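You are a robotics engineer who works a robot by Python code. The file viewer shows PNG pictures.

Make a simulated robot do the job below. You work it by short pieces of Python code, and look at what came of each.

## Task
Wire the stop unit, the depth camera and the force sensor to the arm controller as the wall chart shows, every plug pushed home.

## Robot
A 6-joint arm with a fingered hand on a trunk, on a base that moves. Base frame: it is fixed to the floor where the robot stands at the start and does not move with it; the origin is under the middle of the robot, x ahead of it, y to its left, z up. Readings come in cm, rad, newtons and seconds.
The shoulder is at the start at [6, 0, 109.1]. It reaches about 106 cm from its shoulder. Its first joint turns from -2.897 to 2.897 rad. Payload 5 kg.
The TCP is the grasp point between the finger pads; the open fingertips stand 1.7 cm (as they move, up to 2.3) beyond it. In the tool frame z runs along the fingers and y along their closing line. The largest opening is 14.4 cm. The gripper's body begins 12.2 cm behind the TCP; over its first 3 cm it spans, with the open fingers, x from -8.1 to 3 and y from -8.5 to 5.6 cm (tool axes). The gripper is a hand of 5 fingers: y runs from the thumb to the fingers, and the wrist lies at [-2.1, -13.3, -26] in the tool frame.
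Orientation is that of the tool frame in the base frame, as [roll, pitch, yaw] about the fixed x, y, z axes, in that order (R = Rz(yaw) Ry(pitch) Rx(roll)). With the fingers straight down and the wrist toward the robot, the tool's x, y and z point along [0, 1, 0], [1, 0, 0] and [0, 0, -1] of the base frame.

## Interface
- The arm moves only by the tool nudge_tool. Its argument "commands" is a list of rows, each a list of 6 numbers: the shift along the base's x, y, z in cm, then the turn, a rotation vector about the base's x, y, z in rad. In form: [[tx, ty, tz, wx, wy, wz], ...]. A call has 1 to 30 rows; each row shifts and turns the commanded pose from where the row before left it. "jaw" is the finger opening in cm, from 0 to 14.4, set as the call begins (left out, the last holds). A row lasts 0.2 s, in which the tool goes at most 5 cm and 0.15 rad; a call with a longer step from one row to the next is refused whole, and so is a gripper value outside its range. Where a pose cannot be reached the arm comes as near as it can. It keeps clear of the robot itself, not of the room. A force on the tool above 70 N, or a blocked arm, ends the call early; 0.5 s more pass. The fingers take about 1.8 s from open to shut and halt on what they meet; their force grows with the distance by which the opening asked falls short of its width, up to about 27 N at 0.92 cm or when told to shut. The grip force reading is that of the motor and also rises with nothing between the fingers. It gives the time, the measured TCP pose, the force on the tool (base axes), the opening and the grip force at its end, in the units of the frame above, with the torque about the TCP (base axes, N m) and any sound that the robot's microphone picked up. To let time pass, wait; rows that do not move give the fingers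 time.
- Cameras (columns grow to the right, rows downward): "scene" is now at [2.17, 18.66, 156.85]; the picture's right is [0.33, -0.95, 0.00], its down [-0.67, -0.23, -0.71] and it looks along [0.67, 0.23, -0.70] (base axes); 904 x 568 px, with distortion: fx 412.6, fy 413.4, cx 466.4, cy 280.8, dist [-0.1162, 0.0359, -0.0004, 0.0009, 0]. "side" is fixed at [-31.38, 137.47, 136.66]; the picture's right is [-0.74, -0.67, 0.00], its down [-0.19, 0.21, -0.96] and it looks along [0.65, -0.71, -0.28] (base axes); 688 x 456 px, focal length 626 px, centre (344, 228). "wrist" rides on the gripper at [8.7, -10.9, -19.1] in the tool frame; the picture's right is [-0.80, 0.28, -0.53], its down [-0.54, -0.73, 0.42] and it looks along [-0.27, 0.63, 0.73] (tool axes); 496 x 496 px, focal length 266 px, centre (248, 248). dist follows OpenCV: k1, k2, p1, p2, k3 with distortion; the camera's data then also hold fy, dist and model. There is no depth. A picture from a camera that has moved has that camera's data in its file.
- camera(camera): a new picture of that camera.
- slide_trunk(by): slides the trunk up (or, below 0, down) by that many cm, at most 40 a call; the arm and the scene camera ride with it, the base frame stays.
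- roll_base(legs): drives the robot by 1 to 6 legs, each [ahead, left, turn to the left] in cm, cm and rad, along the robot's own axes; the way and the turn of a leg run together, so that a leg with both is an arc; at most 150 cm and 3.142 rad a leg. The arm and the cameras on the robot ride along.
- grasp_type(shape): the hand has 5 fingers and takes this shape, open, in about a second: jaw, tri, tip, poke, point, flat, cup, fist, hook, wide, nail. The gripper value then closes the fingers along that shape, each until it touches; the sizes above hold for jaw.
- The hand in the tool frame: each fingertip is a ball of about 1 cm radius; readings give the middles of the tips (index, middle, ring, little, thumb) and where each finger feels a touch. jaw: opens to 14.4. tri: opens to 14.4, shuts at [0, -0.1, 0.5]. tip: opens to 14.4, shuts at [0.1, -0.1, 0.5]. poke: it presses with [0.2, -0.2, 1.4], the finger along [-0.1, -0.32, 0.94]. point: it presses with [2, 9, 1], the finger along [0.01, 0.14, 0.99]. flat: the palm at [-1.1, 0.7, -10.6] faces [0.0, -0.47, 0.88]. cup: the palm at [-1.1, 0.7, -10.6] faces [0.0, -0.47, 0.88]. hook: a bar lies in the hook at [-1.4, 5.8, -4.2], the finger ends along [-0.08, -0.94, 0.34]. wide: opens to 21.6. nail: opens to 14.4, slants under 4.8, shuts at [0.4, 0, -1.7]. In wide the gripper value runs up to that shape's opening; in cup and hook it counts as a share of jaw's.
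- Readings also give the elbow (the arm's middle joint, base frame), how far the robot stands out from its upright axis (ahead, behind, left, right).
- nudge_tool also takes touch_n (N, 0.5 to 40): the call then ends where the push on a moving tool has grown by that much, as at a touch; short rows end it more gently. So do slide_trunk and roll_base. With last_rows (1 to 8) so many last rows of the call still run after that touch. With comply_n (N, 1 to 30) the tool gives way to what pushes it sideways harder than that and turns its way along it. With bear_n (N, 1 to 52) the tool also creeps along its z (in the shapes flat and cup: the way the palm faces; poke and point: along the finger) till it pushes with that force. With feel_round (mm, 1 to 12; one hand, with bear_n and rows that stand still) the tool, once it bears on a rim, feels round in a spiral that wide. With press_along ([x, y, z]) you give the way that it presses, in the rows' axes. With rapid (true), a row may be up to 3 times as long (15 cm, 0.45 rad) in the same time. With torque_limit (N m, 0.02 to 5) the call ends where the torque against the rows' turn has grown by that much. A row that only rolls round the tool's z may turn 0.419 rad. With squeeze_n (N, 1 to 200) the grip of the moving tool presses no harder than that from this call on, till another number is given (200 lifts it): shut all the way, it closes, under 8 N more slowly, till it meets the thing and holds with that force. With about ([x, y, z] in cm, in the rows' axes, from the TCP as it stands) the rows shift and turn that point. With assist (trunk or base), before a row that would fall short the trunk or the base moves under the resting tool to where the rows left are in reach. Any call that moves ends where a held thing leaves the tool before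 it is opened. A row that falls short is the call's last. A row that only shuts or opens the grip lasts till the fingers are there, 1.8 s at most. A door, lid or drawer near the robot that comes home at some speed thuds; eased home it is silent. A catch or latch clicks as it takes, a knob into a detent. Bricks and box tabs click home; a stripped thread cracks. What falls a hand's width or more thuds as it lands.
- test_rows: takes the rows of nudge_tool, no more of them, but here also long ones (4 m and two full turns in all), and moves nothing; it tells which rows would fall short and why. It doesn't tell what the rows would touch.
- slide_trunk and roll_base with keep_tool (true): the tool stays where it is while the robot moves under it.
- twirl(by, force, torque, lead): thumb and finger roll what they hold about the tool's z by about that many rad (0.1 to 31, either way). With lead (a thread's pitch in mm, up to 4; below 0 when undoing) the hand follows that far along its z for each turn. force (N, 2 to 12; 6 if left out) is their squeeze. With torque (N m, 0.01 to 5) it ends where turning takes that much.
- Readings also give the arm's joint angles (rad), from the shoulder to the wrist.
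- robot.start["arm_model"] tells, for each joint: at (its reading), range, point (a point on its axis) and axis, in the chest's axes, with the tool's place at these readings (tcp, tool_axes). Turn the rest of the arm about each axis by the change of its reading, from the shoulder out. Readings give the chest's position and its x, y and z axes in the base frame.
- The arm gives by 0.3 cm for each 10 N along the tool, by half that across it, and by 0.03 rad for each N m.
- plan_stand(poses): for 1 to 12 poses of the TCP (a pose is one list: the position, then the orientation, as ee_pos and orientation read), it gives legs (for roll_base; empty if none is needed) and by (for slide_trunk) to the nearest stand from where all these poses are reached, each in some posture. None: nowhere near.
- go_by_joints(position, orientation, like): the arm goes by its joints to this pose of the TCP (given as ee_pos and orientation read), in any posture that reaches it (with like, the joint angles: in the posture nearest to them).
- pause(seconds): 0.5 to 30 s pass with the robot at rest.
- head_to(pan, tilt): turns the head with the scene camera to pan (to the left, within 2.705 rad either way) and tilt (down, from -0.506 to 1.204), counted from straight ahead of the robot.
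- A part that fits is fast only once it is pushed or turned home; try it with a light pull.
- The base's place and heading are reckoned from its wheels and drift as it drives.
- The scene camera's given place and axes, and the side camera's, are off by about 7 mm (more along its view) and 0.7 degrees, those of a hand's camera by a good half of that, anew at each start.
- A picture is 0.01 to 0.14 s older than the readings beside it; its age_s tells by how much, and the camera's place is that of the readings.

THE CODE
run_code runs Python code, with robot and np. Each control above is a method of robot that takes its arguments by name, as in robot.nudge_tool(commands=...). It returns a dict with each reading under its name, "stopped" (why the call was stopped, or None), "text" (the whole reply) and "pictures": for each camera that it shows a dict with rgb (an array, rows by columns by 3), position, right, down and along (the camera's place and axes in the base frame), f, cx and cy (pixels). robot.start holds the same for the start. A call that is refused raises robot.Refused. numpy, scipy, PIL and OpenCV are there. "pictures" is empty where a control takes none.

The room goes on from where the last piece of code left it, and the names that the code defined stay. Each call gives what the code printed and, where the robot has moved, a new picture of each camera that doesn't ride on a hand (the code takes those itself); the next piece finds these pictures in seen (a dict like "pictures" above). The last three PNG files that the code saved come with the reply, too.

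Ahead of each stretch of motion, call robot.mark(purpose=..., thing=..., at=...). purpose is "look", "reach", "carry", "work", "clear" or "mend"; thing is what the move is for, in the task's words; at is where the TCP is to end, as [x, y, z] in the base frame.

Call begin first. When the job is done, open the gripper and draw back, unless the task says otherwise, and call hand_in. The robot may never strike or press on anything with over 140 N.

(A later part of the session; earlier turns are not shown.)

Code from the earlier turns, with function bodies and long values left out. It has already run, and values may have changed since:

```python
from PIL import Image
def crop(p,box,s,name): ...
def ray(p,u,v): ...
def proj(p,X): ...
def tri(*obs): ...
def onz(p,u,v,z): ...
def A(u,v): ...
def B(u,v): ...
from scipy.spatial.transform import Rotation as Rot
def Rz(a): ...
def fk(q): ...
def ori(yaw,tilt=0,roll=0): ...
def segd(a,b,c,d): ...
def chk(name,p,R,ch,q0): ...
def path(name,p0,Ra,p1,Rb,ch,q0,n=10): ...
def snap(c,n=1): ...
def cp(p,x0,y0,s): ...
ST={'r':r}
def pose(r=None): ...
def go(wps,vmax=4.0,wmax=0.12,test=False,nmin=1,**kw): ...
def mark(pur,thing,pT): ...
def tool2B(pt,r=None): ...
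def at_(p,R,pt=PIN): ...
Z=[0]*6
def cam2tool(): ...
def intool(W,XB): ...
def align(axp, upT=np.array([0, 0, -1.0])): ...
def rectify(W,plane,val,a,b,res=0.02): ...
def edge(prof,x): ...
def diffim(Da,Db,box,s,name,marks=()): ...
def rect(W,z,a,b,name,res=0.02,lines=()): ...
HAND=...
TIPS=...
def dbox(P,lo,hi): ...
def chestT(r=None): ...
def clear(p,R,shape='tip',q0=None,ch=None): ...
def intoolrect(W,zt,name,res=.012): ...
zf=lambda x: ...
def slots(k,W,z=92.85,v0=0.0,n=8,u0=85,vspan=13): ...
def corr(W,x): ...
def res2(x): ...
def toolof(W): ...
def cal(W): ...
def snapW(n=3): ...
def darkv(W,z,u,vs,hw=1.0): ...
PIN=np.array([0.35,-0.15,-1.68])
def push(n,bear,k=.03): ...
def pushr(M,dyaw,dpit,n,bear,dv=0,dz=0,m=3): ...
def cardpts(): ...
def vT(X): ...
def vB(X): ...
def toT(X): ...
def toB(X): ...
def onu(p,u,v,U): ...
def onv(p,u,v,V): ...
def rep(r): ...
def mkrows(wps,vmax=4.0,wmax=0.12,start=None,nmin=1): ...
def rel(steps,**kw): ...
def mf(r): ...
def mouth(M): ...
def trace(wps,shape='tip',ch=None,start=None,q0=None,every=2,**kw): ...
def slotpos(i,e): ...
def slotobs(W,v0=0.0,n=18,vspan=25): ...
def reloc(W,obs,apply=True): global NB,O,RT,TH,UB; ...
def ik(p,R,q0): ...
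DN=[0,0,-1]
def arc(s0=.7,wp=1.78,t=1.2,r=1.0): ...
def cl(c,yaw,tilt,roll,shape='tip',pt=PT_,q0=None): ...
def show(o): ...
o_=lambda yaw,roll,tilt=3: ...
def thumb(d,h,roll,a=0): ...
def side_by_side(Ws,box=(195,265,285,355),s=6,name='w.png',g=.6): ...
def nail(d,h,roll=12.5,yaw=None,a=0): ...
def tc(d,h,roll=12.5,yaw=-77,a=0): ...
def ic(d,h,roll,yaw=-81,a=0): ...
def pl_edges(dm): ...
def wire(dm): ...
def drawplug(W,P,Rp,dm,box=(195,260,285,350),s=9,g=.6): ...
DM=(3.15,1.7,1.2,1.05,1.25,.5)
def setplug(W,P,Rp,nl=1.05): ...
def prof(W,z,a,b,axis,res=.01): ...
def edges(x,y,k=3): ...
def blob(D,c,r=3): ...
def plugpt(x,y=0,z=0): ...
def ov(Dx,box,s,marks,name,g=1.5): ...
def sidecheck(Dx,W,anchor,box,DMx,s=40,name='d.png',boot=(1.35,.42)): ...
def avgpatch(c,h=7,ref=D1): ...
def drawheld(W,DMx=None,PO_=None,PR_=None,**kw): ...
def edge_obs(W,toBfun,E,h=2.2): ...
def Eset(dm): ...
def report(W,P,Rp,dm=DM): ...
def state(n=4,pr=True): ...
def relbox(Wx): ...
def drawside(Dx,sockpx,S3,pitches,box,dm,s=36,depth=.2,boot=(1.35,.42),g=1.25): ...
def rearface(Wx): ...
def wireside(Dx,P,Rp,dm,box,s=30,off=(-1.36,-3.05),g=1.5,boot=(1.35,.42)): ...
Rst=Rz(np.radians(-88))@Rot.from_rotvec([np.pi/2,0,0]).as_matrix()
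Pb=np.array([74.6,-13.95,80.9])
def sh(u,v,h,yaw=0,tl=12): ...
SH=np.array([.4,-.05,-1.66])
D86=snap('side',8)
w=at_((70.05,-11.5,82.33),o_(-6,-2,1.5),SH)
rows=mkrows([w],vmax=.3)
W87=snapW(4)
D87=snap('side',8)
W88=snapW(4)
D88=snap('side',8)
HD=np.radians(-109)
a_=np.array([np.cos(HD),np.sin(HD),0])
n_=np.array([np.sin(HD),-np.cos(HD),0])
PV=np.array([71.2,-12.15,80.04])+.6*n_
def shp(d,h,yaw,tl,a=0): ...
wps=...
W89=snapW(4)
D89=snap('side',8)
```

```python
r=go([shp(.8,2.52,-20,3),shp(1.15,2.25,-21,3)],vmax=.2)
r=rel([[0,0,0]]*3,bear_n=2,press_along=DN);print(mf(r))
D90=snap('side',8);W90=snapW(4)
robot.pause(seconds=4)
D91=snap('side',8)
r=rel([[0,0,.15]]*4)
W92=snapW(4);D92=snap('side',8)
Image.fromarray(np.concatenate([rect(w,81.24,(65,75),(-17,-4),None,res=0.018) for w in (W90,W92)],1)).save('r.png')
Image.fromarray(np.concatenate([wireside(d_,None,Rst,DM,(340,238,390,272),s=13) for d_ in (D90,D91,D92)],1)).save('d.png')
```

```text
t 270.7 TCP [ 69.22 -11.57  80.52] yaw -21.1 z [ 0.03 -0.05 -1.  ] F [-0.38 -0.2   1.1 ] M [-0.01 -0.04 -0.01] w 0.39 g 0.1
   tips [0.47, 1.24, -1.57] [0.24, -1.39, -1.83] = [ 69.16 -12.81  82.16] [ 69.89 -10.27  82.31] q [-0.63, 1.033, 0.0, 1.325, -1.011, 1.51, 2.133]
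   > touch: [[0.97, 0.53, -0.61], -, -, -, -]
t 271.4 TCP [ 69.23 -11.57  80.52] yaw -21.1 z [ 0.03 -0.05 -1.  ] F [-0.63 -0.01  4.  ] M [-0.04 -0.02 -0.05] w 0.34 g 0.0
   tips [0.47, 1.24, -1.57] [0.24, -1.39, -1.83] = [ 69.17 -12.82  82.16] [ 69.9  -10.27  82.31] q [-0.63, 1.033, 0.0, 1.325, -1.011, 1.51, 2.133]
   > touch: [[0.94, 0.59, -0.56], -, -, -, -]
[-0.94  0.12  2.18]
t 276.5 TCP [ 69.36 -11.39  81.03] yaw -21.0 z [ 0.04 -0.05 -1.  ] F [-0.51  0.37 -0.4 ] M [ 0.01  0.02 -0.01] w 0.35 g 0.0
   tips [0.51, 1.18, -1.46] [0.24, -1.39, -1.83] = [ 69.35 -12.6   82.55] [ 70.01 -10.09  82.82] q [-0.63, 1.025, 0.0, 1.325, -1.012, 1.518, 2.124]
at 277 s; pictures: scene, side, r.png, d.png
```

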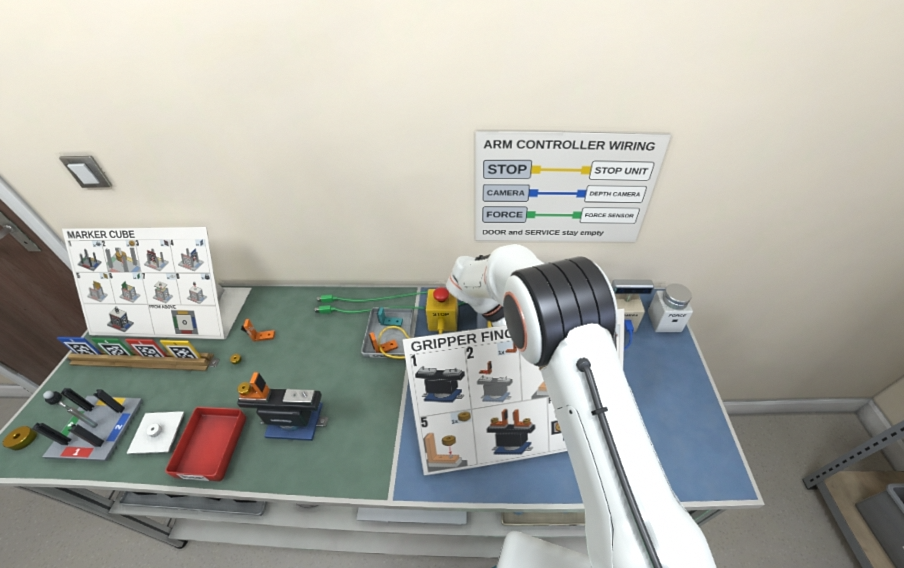

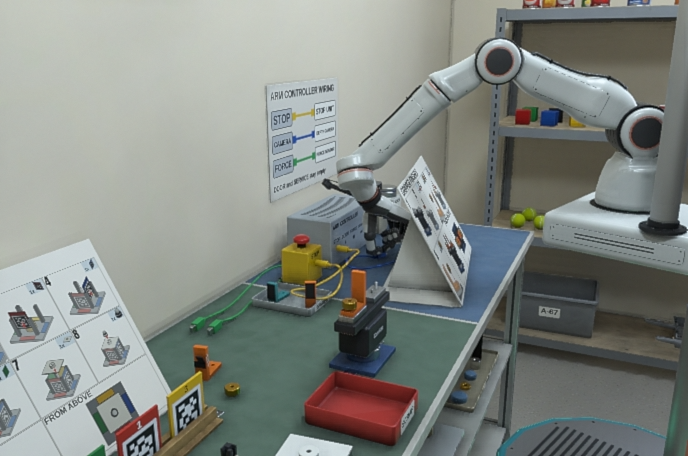

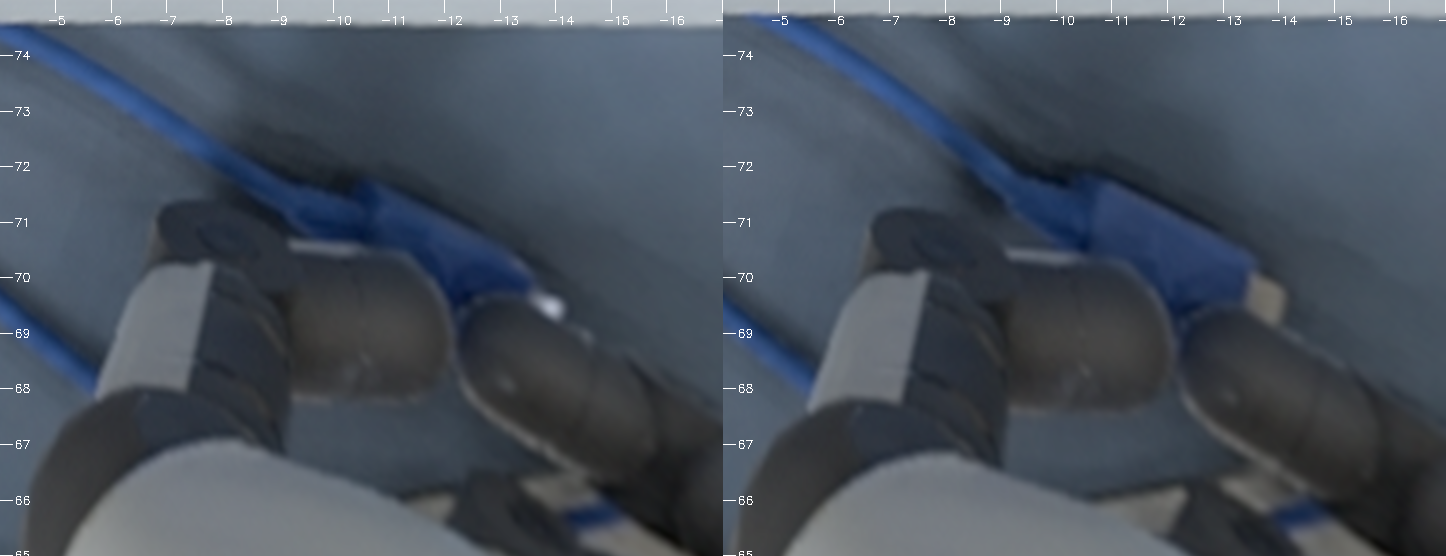

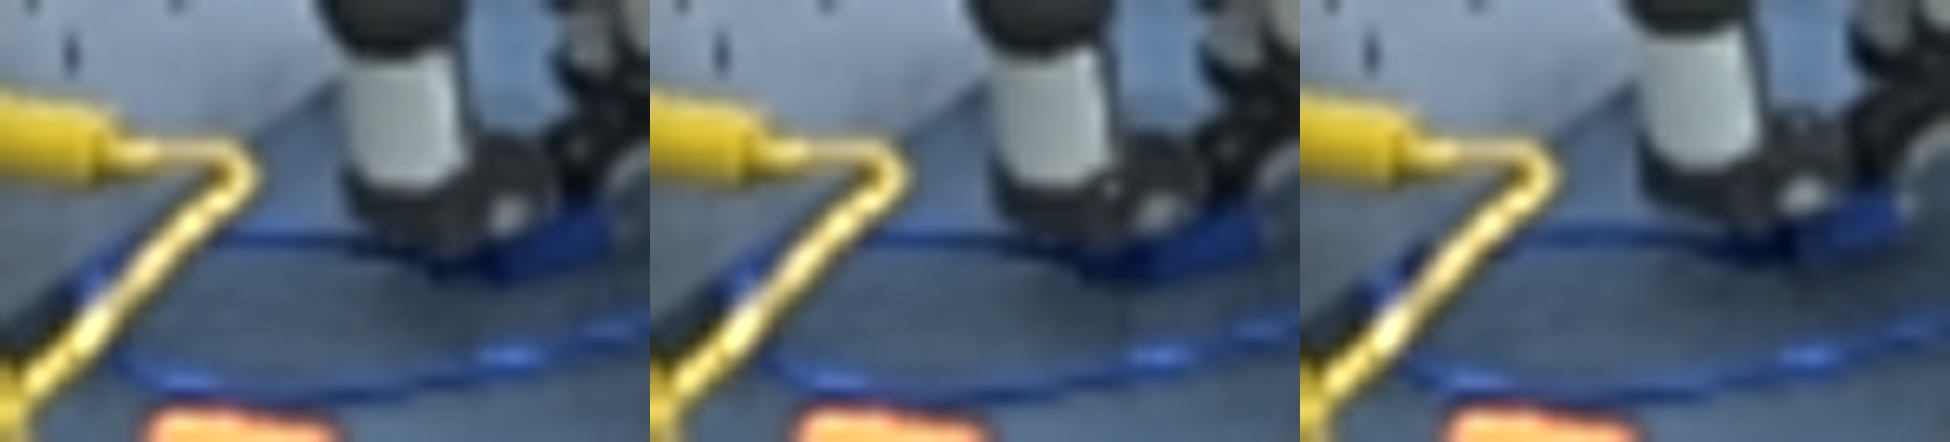

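```python
for yaw in (-100,-110):
  for tilt in (-3,2):
    for roll in (4,8,12):
        print(yaw,tilt,roll,show(cl((70.9,-12.1,81.35),yaw,tilt,roll,'nail',PIN,q0=np.array([-.5,1.2,0,.9,-.6,2.1,2.7]))))
wps=[at_((69.7,-11.5,84.2),o_(-26,-1,2),PIN),at_((70.3,-11.7,85.6),o_(-55,4,1),PIN),at_((70.6,-11.9,85.4),o_(-82,8,0),PIN),at_((70.7,-12,84.4),o_(-103,9,0),PIN)]
trace(wps,'nail',vmax=2,wmax=.13,every=1)
```

```text
-100 -3 4 ([-0.37, 1.28, 0.0, 0.81, -0.48, 1.96, 2.67], 0.0, 4.1, 20, 0.9, 18, 8.0)
-100 -3 8 ([-0.38, 1.2, 0.0, 0.95, -0.4, 1.78, 2.75], 0.0, 4.1, 20, 1.4, 18, 9.7)
-100 -3 12 ([-0.38, 1.13, 0.0, 1.08, -0.34, 1.62, 2.81], 0.0, 3.9, 8, 1.5, 19, 11.5)
-100 2 4 ([-0.4, 1.31, 0.0, 0.76, -0.55, 2.0, 2.72], 0.0, 4.4, 20, 0.7, 3, 7.6)
-100 2 8 ([-0.41, 1.22, 0.0, 0.91, -0.47, 1.82, 2.81], 0.0, 4.4, 20, 1.3, 18, 9.3)
-100 2 12 ([-0.41, 1.15, 0.0, 1.04, -0.41, 1.65, 2.89], 0.0, 4.4, 20, 1.5, 19, 11.1)
-110 -3 4 ([-0.35, 1.27, 0.0, 0.84, -0.37, 1.9, 2.82], 0.0, 5.1, 8, 0.9, 3, 8.3)
-110 -3 8 ([-0.35, 1.19, 0.0, 0.98, -0.31, 1.73, 2.89], 0.0, 5.0, 8, 1.6, 19, 10.0)
-110 -3 12 ([-0.36, 1.12, 0.0, 1.09, -0.26, 1.58, 2.95], 0.0, 4.9, 8, 1.7, 19, 11.7)
-110 2 4 ([-0.37, 1.31, 0.0, 0.77, -0.46, 1.97, 2.86], 0.0, 5.5, 20, 0.5, 3, 7.5)
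-110 2 8 ([-0.38, 1.22, 0.0, 0.91, -0.39, 1.79, 2.95], 0.0, 5.5, 20, 1.3, 3, 9.2)
-110 2 12 ([-0.39, 1.15, 0.0, 1.03, -0.34, 1.64, 3.02], 0.0, 5.5, 20, 1.7, 19, 10.9)
0 [ 69.4 -11.5  81.8] [-0.62  1.02  0.    1.3  -1.    1.56  2.11] err 0.0 card 2.9 12 box 4.7 17 wall 12.2
1 [ 69.4 -11.5  82.7] [-0.61  1.03  0.    1.26 -0.97  1.62  2.1 ] err 0.0 card 2.7 20 box 4.4 18 wall 11.6
2 [ 69.5 -11.5  83.3] [-0.59  1.04  0.    1.21 -0.93  1.68  2.13] err 0.0 card 2.4 20 box 3.8 18 wall 11.1
3 [ 69.7 -11.5  83.6] [-0.57  1.06  0.    1.16 -0.89  1.74  2.16] err 0.0 card 2.2 20 box 3.2 18 wall 10.7
4 [ 69.9 -11.5  83.8] [-0.54  1.08  0.    1.11 -0.85  1.79  2.19] err 0.0 card 2.0 20 box 2.7 18 wall 10.5
5 [ 70.1 -11.5  83.9] [-0.52  1.09  0.    1.07 -0.81  1.83  2.24] err 0.0 card 1.9 20 box 2.3 18 wall 10.6
6 [ 70.2 -11.5  83.9] [-0.5   1.1   0.    1.04 -0.76  1.85  2.3 ] err 0.0 card 2.0 20 box 2.0 18 wall 11.0
7 [ 70.4 -11.5  83.9] [-0.48  1.11  0.    1.02 -0.71  1.86  2.37] err 0.0 card 2.1 20 box 1.7 18 wall 11.1
8 [ 70.5 -11.5  83.8] [-0.46  1.11  0.    1.01 -0.66  1.86  2.45] err 0.0 card 2.5 20 box 1.6 18 wall 10.7
9 [ 70.6 -11.5  83.7] [-0.44  1.11  0.    1.01 -0.6   1.84  2.54] err 0.0 card 2.9 20 box 1.5 18 wall 10.5
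10 [ 70.7 -11.6  83.5] [-0.43  1.12  0.    1.   -0.54  1.84  2.63] err 0.0 card 3.5 20 box 1.5 18 wall 10.2
11 [ 70.8 -11.6  83.2] [-0.41  1.13  0.    1.   -0.49  1.82  2.72] err 0.0 card 4.1 20 box 1.5 18 wall 10.1
12 [ 70.9 -11.7  82.9] [-0.4   1.13  0.    1.   -0.44  1.8   2.8 ] err 0.0 card 4.7 20 box 1.6 19 wall 10.1
13 [ 70.9 -11.7  82.7] [-0.39  1.13  0.    1.   -0.42  1.78  2.84] err 0.0 card 4.9 20 box 1.6 19 wall 10.1
at 277 s; pictures: none, as the robot has not moved
```

```python
import inspect
print(pose(), ori())
for w in wps: print(np.round(toT(w[0]),2) if False else w[0], )
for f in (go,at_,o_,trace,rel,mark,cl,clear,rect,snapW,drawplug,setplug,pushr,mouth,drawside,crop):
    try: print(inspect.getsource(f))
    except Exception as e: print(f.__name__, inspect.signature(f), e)
```

```text
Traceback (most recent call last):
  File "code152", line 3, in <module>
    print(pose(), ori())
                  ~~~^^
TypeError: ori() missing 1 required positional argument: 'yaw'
at 277 s; pictures: none, as the robot has not moved
```

```python
import inspect
print(pose())
print(wps)
```

```text
crop (p, box, s, name)
ray (p, u, v)
proj (p, X)
tri (*obs)
onz (p, u, v, z)
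A (u, v)
B (u, v)
Rz (a)
toT (X)
toB (X)
onu (p, u, v, U)
least_squares (fun, x0, jac='2-point', bounds=(-inf, inf), method='trf', ftol=1e-08, xtol=1e-08, gtol=1e-08, x_scale=None, loss='linear', f_scale=1.0, diff_step=None, tr_solver=None, tr_options=None, jac_sparsity=None, max_nfev=None, verbose=0, args=(), kwargs=None, callback=None, workers=None)
fk (q)
ik (p, R, q0)
ori (yaw, tilt=0, roll=0)
segd (a, b, c, d)
chk (name, p, R, ch, q0)
path (name, p0, Ra, p1, Rb, ch, q0, n=10)
show (o)
snap (c, n=1)
cp (p, x0, y0, s)
a1 (u, v)
b1 (u, v)
c1 (u, v)
pose (r=None)
rep (r)
mkrows (wps, vmax=4.0, wmax=0.12, start=None, nmin=1)
mark (pur, thing, pT)
w2 (u, v)
tool2B (pt, r=None)
w2z (u, v)
at_ (p, R, pt=array([ 0.3 , -0.08, -1.65]))
w3 (u, v)
d2 (u, v)
onv (p, u, v, V)
sh (u, v, h, yaw=0, tl=12)
w4 (u, v)
w6 (u, v)
w7 (u, v)
cam2tool ()
toolof (W)
intool (W, XB)
d7 (u, v)
w8 (u, v)
w8b (u, v)
d8 (u, v)
align (axp, upT=array([ 0.,  0., -1.]))
w9 (u, v)
d9 (u, v)
rel (steps, **kw)
w10 (u, v)
d10 (u, v)
w11 (u, v)
f (W, obs, apply=True)
w14 (u, v)
w13 (u, v)
map_coordinates (input, coordinates, output=None, order=3, mode='constant', cval=0.0, prefilter=True)
rectify (W, plane, val, a, b, res=0.02)
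edge (prof, x)
yel (im)
d14 (u, v)
diffim (Da, Db, box, s, name, marks=())
w17 (u, v)
rect (W, z, a, b, name, res=0.02, lines=())
mf (r)
w20 (u, v)
s21 (u, v)
dbox (P, lo, hi)
cardpts ()
chestT (r=None)
clear (p, R, shape='tip', q0=None, ch=None)
trace (wps, shape='tip', ch=None, start=None, q0=None, every=2, **kw)
intoolrect (W, zt, name, res=0.012)
zf (x)
find_peaks (x, height=None, threshold=None, distance=None, prominence=None, width=None, wlen=None, rel_height=0.5, plateau_size=None)
gaussian_filter1d (input, sigma, axis=-1, order=0, output=None, mode='reflect', cval=0.0, truncate=4.0, *, radius=None)
gaussian_filter (input, sigma, order=0, output=None, mode='reflect', cval=0.0, truncate=4.0, *, radius=None, axes=None)
slots (k, W, z=92.85, v0=0.0, n=8, u0=85, vspan=13)
blob (D, c, r=3)
corr (W, x)
names (c)
res2 (x)
_toolof (W)
cal (W)
snapW (n=3)
darkv (W, z, u, vs, hw=1.0)
push (n, bear, k=0.03)
mouth (M)
pushr (M, dyaw, dpit, n, bear, dv=0, dz=0, m=3)
vT (X)
vB (X)
slotpos (i, e)
slotobs (W, v0=0.0, n=18, vspan=25)
reloc (W, obs, apply=True)
arc (s0=0.7, wp=1.78, t=1.2, r=1.0)
cl (c, yaw, tilt, roll, shape='tip', pt=array([ 0.05, -0.15,  0.45]), q0=None)
o_ (yaw, roll, tilt=3)
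thumb (d, h, roll, a=0)
side_by_side (Ws, box=(195, 265, 285, 355), s=6, name='w.png', g=0.6)
nail (d, h, roll=12.5, yaw=None, a=0)
tc (d, h, roll=12.5, yaw=-77, a=0)
ic (d, h, roll, yaw=-81, a=0)
pl_edges (dm)
wire (dm)
drawplug (W, P, Rp, dm, box=(195, 260, 285, 350), s=9, g=0.6)
setplug (W, P, Rp, nl=1.05)
prof (W, z, a, b, axis, res=0.01)
edges (x, y, k=3)
plugpt (x, y=0, z=0)
ov (Dx, box, s, marks, name, g=1.5)
sidecheck (Dx, W, anchor, box, DMx, s=40, name='d.png', boot=(1.35, 0.42))
avgpatch (c, h=7, ref={'position': array([-31.38, 137.47, 136.66]), 'right': array([-0.74, -0.67,  0.  ]), 'down': array([-0.19,  0.21, -0.96]), 'along': array([ 0.65, -0.71, -0.28]), 'f': 626.4, 'cx': 344.0, 'cy': 228.0, 'age_s': 0.03, 'rgb': array([[[193, 198, 188],
        [193, 198, 188],
        [193, 198, 188],
        ...,
        [ 98, 106, 104],
        [ 97, 104, 102],
        [ 97, 104, 102]],

       [[193, 198, 189],
        [193, 198, 188],
        [194, 197, 188],
        ...,
        [ 97, 104, 103],
        [ 96, 103, 101],
        [ 96, 103, 101]],

       [[193, 198, 189],
        [193, 197, 188],
        [193, 197, 188],
        ...,
        [ 98, 104, 102],
        [ 96, 103, 101],
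        [ 97, 104, 101]],

       ...,

       [[185, 195, 196],
        [184, 195, 196],
        [186, 196, 197],
        ...,
        [118, 121, 120],
        [114, 118, 117],
        [114, 118, 117]],

       [[185, 196, 196],
        [185, 196, 197],
        [186, 196, 197],
        ...,
        [118, 122, 121],
        [118, 121, 120],
        [118, 121, 121]],

       [[185, 195, 196],
        [185, 196, 196],
        [184, 196, 196],
        ...,
        [119, 122, 121],
        [118, 121, 120],
        [117, 120, 118]]], shape=(456, 688, 3), dtype=uint8)})
drawheld (W, DMx=None, PO_=None, PR_=None, **kw)
edge_obs (W, toBfun, E, h=2.2)
Eset (dm)
report (W, P, Rp, dm=(3.15, 1.7, 1.2, 1.05, 1.25, 0.5))
state (n=4, pr=True)
relbox (Wx)
drawside (Dx, sockpx, S3, pitches, box, dm, s=36, depth=0.2, boot=(1.35, 0.42), g=1.25)
rearface (Wx)
wireside (Dx, P, Rp, dm, box, s=30, off=(-1.36, -3.05), g=1.5, boot=(1.35, 0.42))
shp (d, h, yaw, tl, a=0)
(array([ 69.36, -11.39,  81.03]), array([[ 0.93, -0.36,  0.04],
       [-0.36, -0.93, -0.05],
       [ 0.05,  0.03, -1.  ]]))
[(array([ 69.36, -11.53,  82.51]), array([[ 0.9 , -0.44,  0.02],
       [-0.44, -0.9 , -0.03],
       [ 0.03,  0.02, -1.  ]])), (array([ 70.09, -11.46,  83.91]), array([[ 0.57, -0.82,  0.07],
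       [-0.82, -0.57,  0.03],
       [ 0.02, -0.07, -1.  ]])), (array([ 70.64, -11.54,  83.72]), array([[ 0.14, -0.98,  0.14],
       [-0.99, -0.14,  0.02],
       [ 0.  , -0.14, -0.99]])), (array([ 70.89, -11.68,  82.72]), array([[-0.22, -0.96,  0.15],
       [-0.97,  0.22, -0.04],
       [ 0.  , -0.16, -0.99]]))]
at 277 s; pictures: none, as the robot has not moved
```

```python
W=snapW(3)
from PIL import Image
Image.fromarray(np.clip(W['rgb'],0,255).astype('uint8')).resize((992,992),Image.LANCZOS).save('w.png')
S=snap('scene',2)
Image.fromarray(np.clip(S['rgb'],0,255).astype('uint8')).save('s.png')
D=snap('side',2)
Image.fromarray(np.clip(D['rgb'],0,255).astype('uint8')).resize((1376,912),Image.LANCZOS).save('d.png')
```

```text
at 277 s; pictures: w.png, s.png, d.png
```

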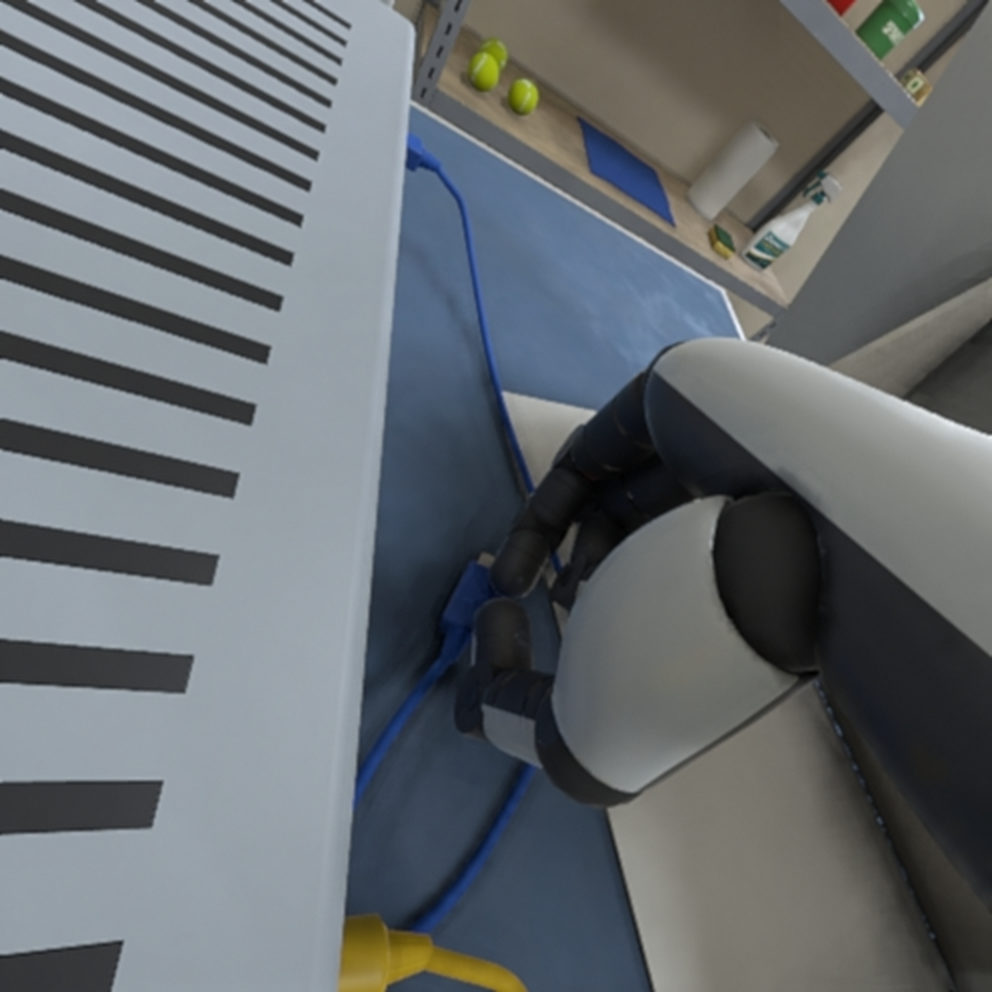

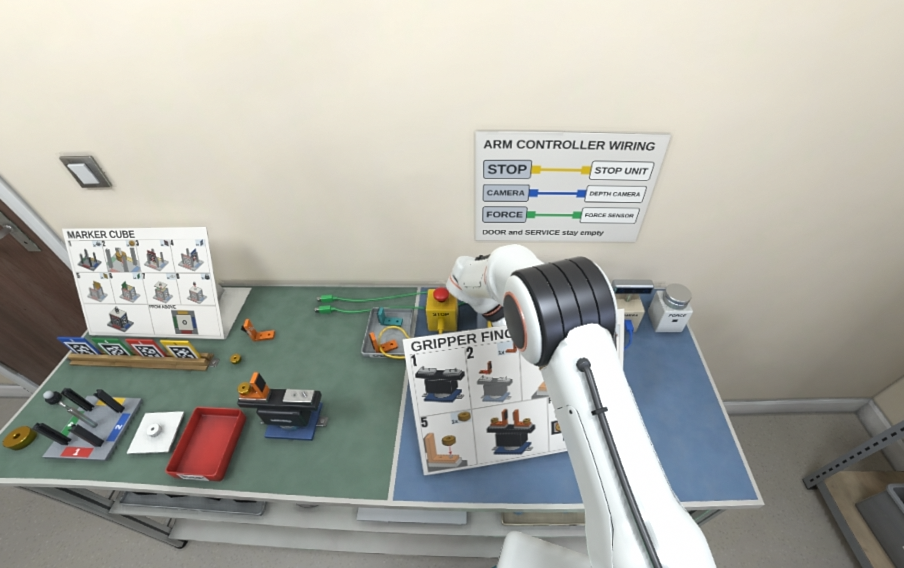

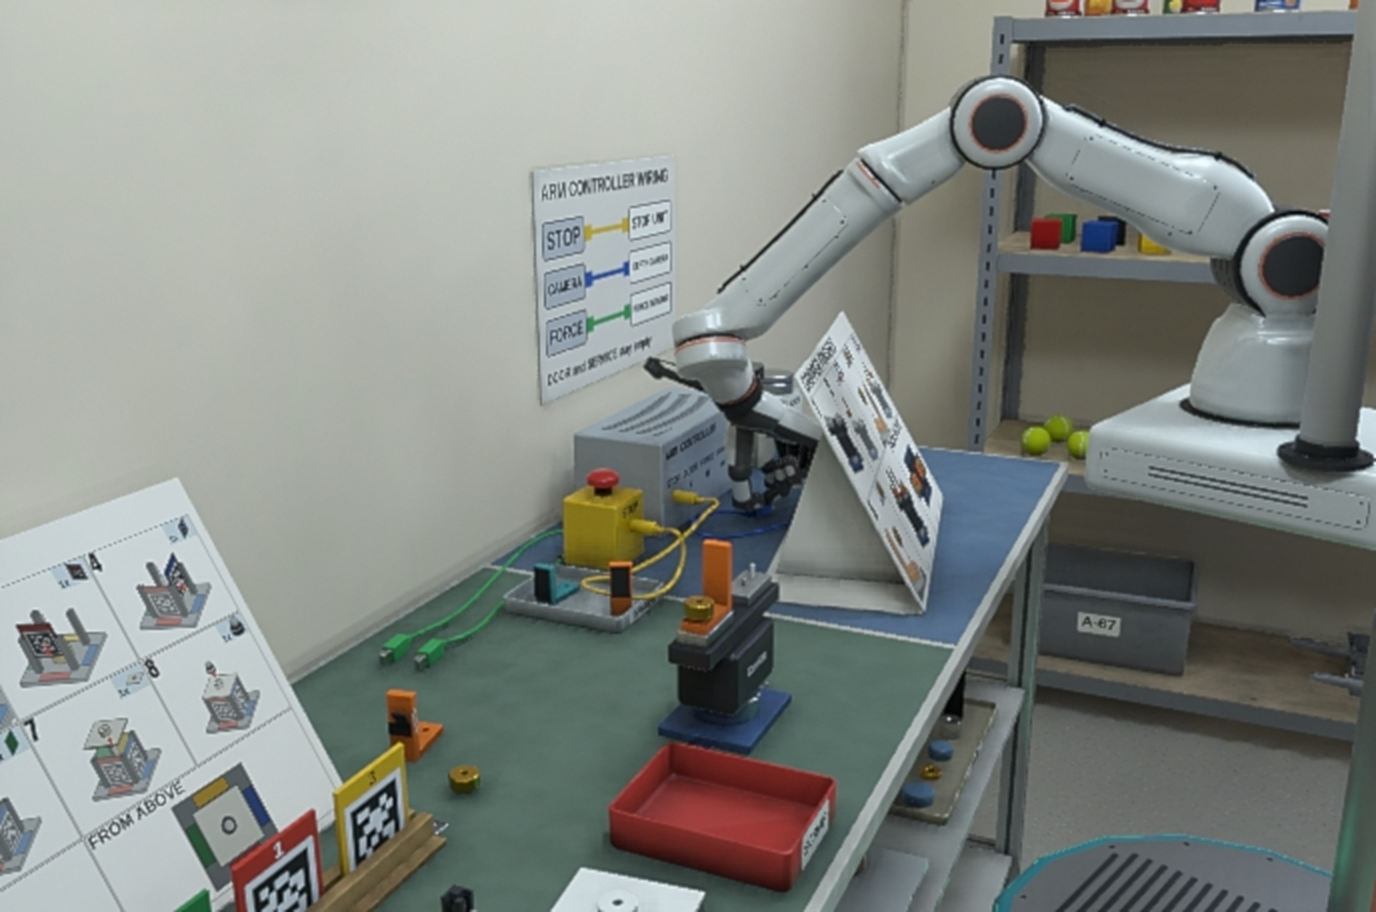

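```python
mark('mend','blue plug for the controller CAMERA socket',wps[-1][0])
r=go(wps,vmax=2.0,wmax=0.13,jaw=2.6)
W=snapW(3)
rect(W,81.2,(66,76),(-17,-5),'r.png',res=0.015)
crop(W,(150,200,350,400),5,'w.png')
```

```text
t 280.0 TCP [ 70.92 -11.73  82.66] yaw -103.1 z [ 0.15 -0.04 -0.99] F [ 0.57  0.13 -0.3 ] M [0.01 0.03 0.02] w 2.2 g 0.2
   tips [0.38, 2.33, -1.51] [0.32, -2.4, -1.68] = [ 68.36 -11.52  83.79] [ 72.9  -12.52  84.7 ] q [-0.391, 1.127, 0.0, 1.009, -0.415, 1.782, 2.841]
at 280 s; pictures: scene, side, r.png, w.png
```

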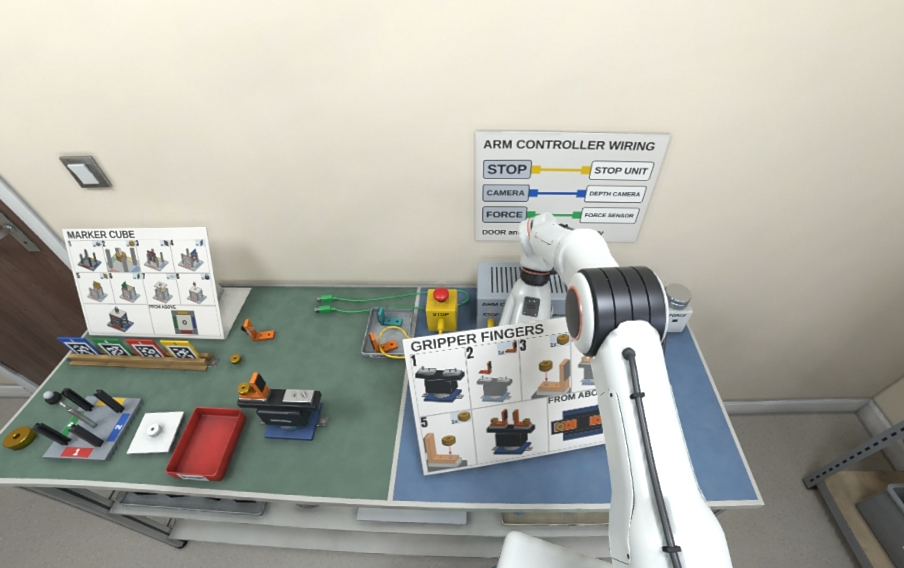

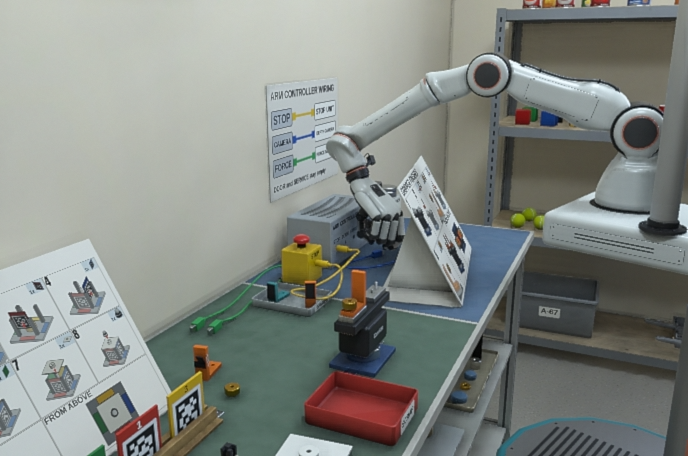

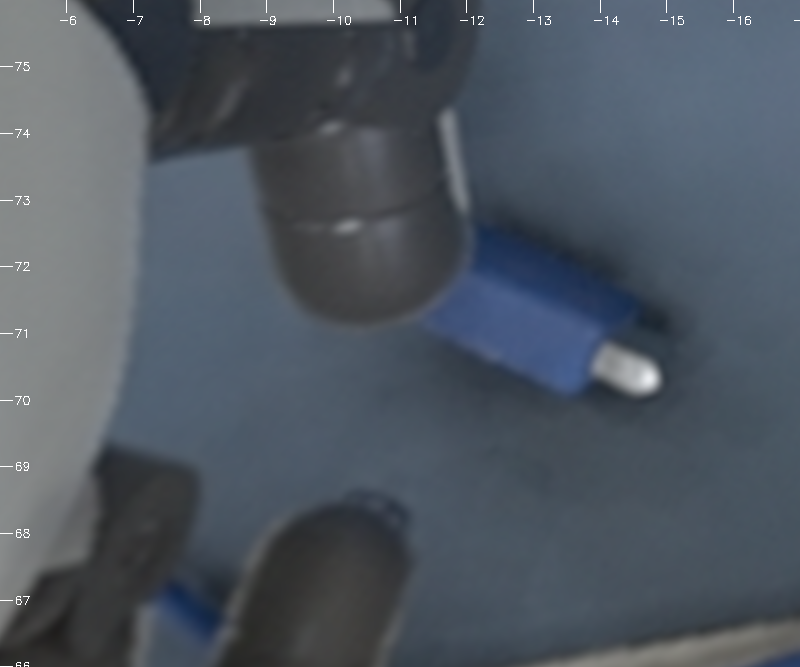

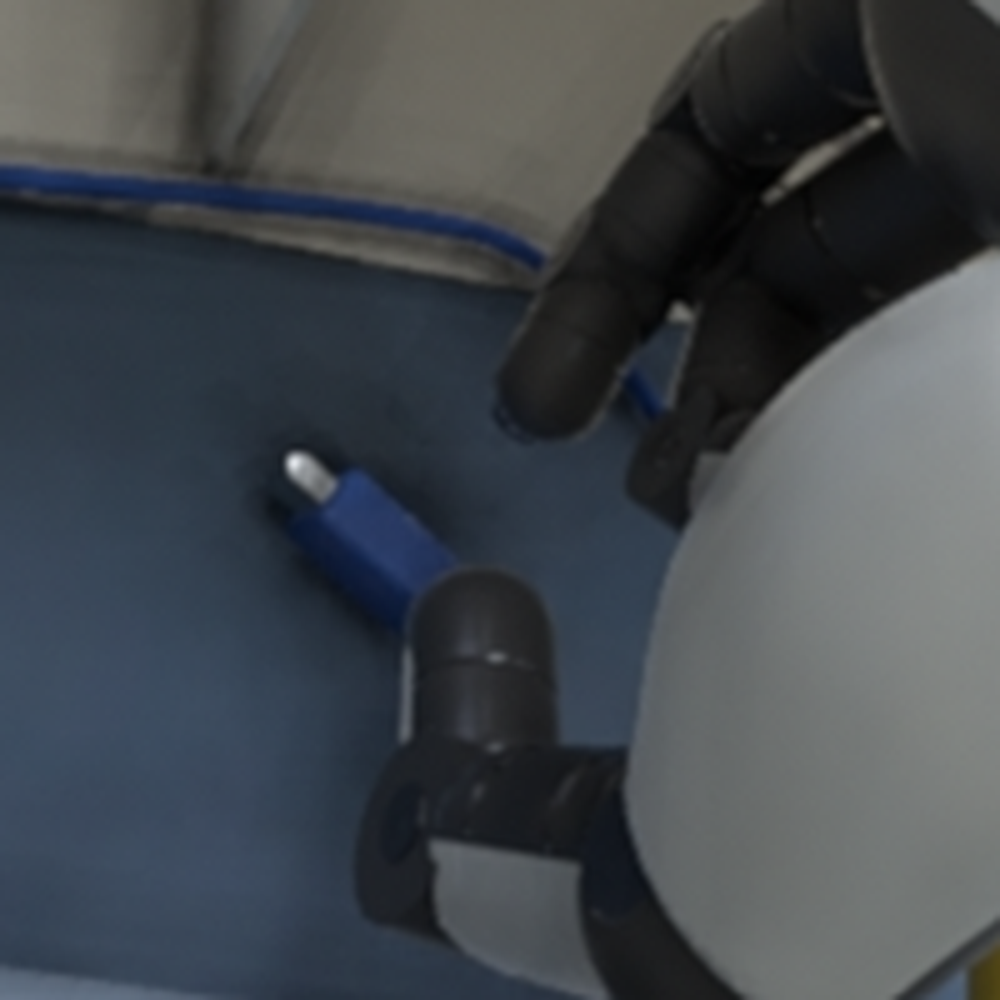

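```python
def Rst(h,roll=90,pit=0): return Rz(np.radians(h))@Rot.from_rotvec([0,np.radians(pit),0]).as_matrix()@Rot.from_rotvec([np.radians(roll),0,0]).as_matrix()
im=rect(W,81.74,(68,75),(-16,-9),'r.png',res=0.01)
P=np.array([70.55,-13.65,80.89]);Rp=Rst(-115)
Image.fromarray(drawplug(W,P,Rp,DM,box=(195,275,265,345),s=12)).save('w.png')
```

```text
at 280 s; pictures: r.png, w.png
```

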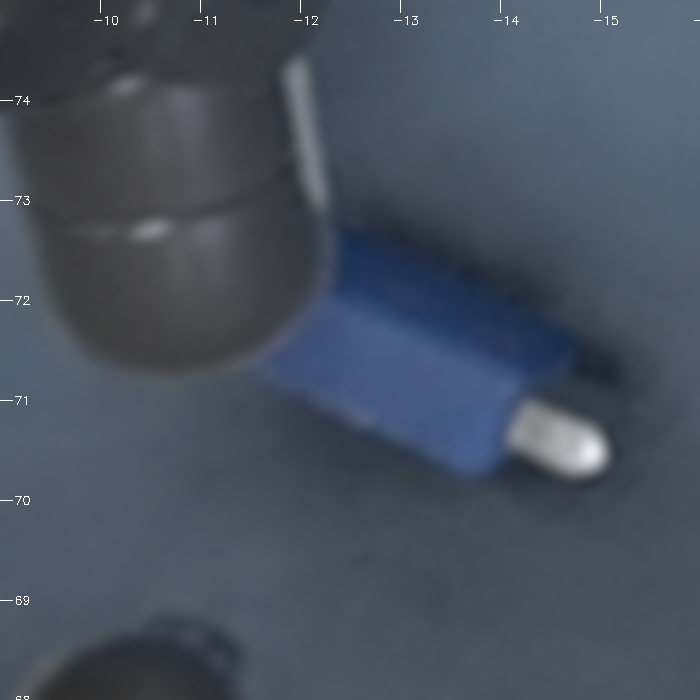

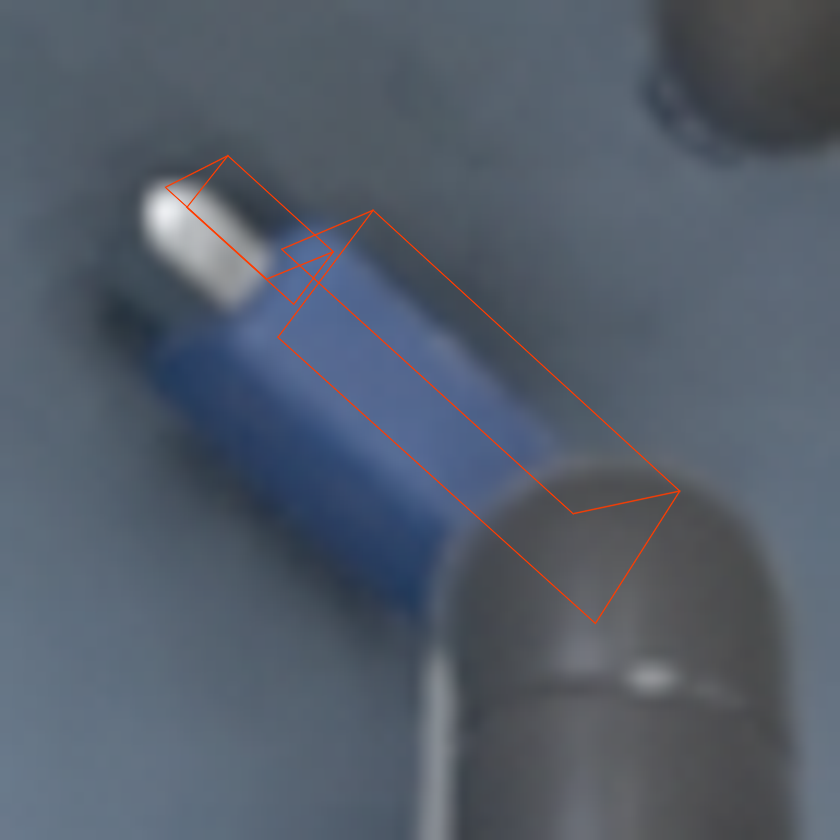

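```python
P=np.array([70.75,-14.05,80.89]);Rp=Rst(-115,-90)
Image.fromarray(drawplug(W,P,Rp,DM,box=(195,275,265,345),s=12)).save('w.png')
c=P+Rp@[-1.65,0,0];print(c)
qn=ST['r']['joint angles']
for yaw in (-103,-108,-113):
  for roll in (6,10,14):
    for tl in (-3,0):
      p,R=at_([c[0],c[1],81.35],o_(yaw,roll,tl));print(yaw,roll,tl,show(clear(p,R,'nail')))
print(HAND);print(TIPS['nail'])
```

```text
[ 71.45 -12.55  80.89]
-103 6 -3 ([-0.36, 1.26, 0.0, 0.85, -0.43, 1.88, 2.74], 0.0, 4.0, 20, 0.6, 18, 8.3)
-103 6 0 ([-0.38, 1.28, 0.0, 0.82, -0.47, 1.91, 2.77], 0.0, 4.2, 20, 0.5, 18, 8.0)
-103 10 -3 ([-0.37, 1.18, 0.0, 0.98, -0.36, 1.71, 2.81], 0.0, 4.0, 20, 0.9, 19, 10.1)
-103 10 0 ([-0.38, 1.19, 0.0, 0.96, -0.4, 1.74, 2.85], 0.0, 4.2, 20, 0.9, 19, 9.7)
-103 14 -3 ([-0.37, 1.11, 0.0, 1.1, -0.31, 1.56, 2.87], 0.0, 3.9, 8, 1.0, 19, 11.9)
-103 14 0 ([-0.39, 1.12, 0.0, 1.08, -0.35, 1.58, 2.92], 0.0, 4.1, 20, 1.0, 19, 11.6)
-108 6 -3 ([-0.35, 1.25, 0.0, 0.86, -0.38, 1.86, 2.81], 0.0, 4.5, 20, 0.8, 18, 8.4)
-108 6 0 ([-0.36, 1.27, 0.0, 0.82, -0.43, 1.89, 2.84], 0.0, 4.7, 20, 0.7, 18, 8.0)
-108 10 -3 ([-0.36, 1.17, 0.0, 0.99, -0.32, 1.69, 2.88], 0.0, 4.5, 20, 1.0, 19, 10.2)
-108 10 0 ([-0.37, 1.19, 0.0, 0.96, -0.36, 1.72, 2.92], 0.0, 4.7, 20, 1.0, 19, 9.8)
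-108 14 -3 ([-0.37, 1.11, 0.0, 1.11, -0.27, 1.54, 2.94], 0.0, 4.4, 8, 1.1, 19, 11.9)
-108 14 0 ([-0.38, 1.12, 0.0, 1.08, -0.32, 1.57, 2.99], 0.0, 4.7, 20, 1.1, 19, 11.5)
-113 6 -3 ([-0.34, 1.24, 0.0, 0.88, -0.33, 1.82, 2.89], 0.0, 5.1, 20, 1.0, 18, 8.7)
-113 6 0 ([-0.35, 1.27, 0.0, 0.84, -0.38, 1.86, 2.92], 0.0, 5.3, 20, 0.8, 3, 8.2)
-113 10 -3 ([-0.35, 1.17, 0.0, 1.01, -0.27, 1.66, 2.95], 0.0, 5.0, 8, 1.1, 19, 10.3)
-113 10 0 ([-0.36, 1.19, 0.0, 0.97, -0.32, 1.7, 2.99], 0.0, 5.3, 20, 1.1, 19, 9.8)
-113 14 -3 ([-0.36, 1.1, 0.0, 1.12, -0.23, 1.52, 3.01], 0.0, 4.9, 8, 1.3, 19, 12.0)
-113 14 0 ([-0.37, 1.12, 0.0, 1.08, -0.28, 1.55, 3.06], 0.0, 5.3, 20, 1.2, 19, 11.5)
[((-2.1, -13.3, -26), 5.3), ((-2.1, -10.9, -22.8), 4.6), ((-2.1, -8.3, -19.3), 4.2), ((-2.1, -5.5, -16.3), 3.6), ((0.8, -3, -14.5), 2.4), ((-5.5, -3, -14.5), 2.6), ((1, 0.5, -13), 2.3), ((-6, 0.5, -13), 2.2), ((1.4, 4, -11.3), 1.9), ((-2.5, 4, -11.3), 1.9), ((-6.3, 3.5, -11.5), 1.9), ((-6.3, 4, -7.5), 1.8), ((-3.8, 4.2, -6.5), 1.6), ((-1.4, 4.2, -6), 1.6), ((-5.3, -1, -8.5), 1.4), ((8.7, -10.9, -19.1), 2.3), ((5, -10, -19.5), 1.5)]
[((0.8, -3, -10.5), 2.7), ((0.5, -5.6, -7.5), 1.7), ((0.3, -5.0, -2.5), 1.5), ((0.9, 5.6, -5.5), 1.9), ((0.5, 3.8, -2.8), 1.4)]
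at 280 s; pictures: w.png
```

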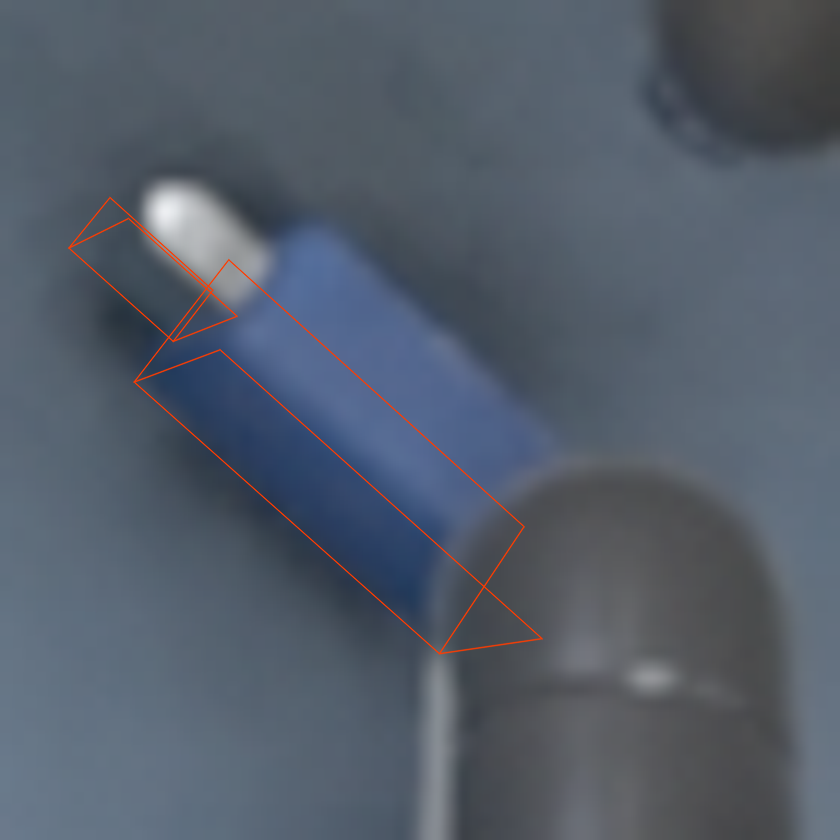

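```python
Image.fromarray((255*(W['rgb']/255.)**.7).astype('uint8')).resize((992,992),Image.LANCZOS).save('w.png')
rect(W,80.3,(58,80),(-45,2),'r.png',res=0.04)
print([ (j['range']) for j in robot.start['arm_model']['joints']] if 'joints' in robot.start['arm_model'] else robot.start['arm_model'])
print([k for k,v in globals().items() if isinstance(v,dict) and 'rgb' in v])
```

```text
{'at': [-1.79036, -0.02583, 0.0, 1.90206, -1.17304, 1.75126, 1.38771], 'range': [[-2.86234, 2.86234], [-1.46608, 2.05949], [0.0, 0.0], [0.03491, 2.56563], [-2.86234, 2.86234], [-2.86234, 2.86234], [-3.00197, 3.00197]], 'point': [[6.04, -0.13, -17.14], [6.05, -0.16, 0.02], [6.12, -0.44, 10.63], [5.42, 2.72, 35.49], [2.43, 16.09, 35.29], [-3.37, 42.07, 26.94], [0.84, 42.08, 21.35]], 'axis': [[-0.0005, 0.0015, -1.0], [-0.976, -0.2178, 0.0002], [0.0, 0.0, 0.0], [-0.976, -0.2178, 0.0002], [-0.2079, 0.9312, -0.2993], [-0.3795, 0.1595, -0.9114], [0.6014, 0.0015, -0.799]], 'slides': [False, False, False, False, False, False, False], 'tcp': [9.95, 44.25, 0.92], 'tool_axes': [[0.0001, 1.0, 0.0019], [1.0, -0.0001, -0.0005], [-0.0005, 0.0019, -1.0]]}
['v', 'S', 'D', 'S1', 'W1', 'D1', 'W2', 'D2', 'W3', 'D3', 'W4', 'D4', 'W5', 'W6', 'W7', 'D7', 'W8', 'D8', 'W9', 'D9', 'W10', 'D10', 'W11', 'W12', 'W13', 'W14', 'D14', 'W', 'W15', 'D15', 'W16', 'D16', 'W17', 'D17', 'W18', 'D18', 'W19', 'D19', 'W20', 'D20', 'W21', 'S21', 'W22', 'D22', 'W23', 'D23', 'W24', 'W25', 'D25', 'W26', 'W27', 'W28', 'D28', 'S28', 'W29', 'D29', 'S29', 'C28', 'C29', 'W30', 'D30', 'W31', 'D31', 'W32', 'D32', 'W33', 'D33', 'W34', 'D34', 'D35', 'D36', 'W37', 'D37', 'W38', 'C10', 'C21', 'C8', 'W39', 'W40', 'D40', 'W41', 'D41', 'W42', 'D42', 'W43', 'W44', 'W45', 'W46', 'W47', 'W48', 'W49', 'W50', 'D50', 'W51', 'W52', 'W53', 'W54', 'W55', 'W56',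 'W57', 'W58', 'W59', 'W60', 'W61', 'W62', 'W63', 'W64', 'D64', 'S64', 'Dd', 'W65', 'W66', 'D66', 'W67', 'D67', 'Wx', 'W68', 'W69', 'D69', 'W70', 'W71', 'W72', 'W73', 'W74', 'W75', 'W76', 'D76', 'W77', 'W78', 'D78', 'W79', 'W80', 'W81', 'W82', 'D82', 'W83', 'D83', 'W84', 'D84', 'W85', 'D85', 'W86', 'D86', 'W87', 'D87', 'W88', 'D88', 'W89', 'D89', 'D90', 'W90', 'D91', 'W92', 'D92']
at 280 s; pictures: w.png, r.png
```

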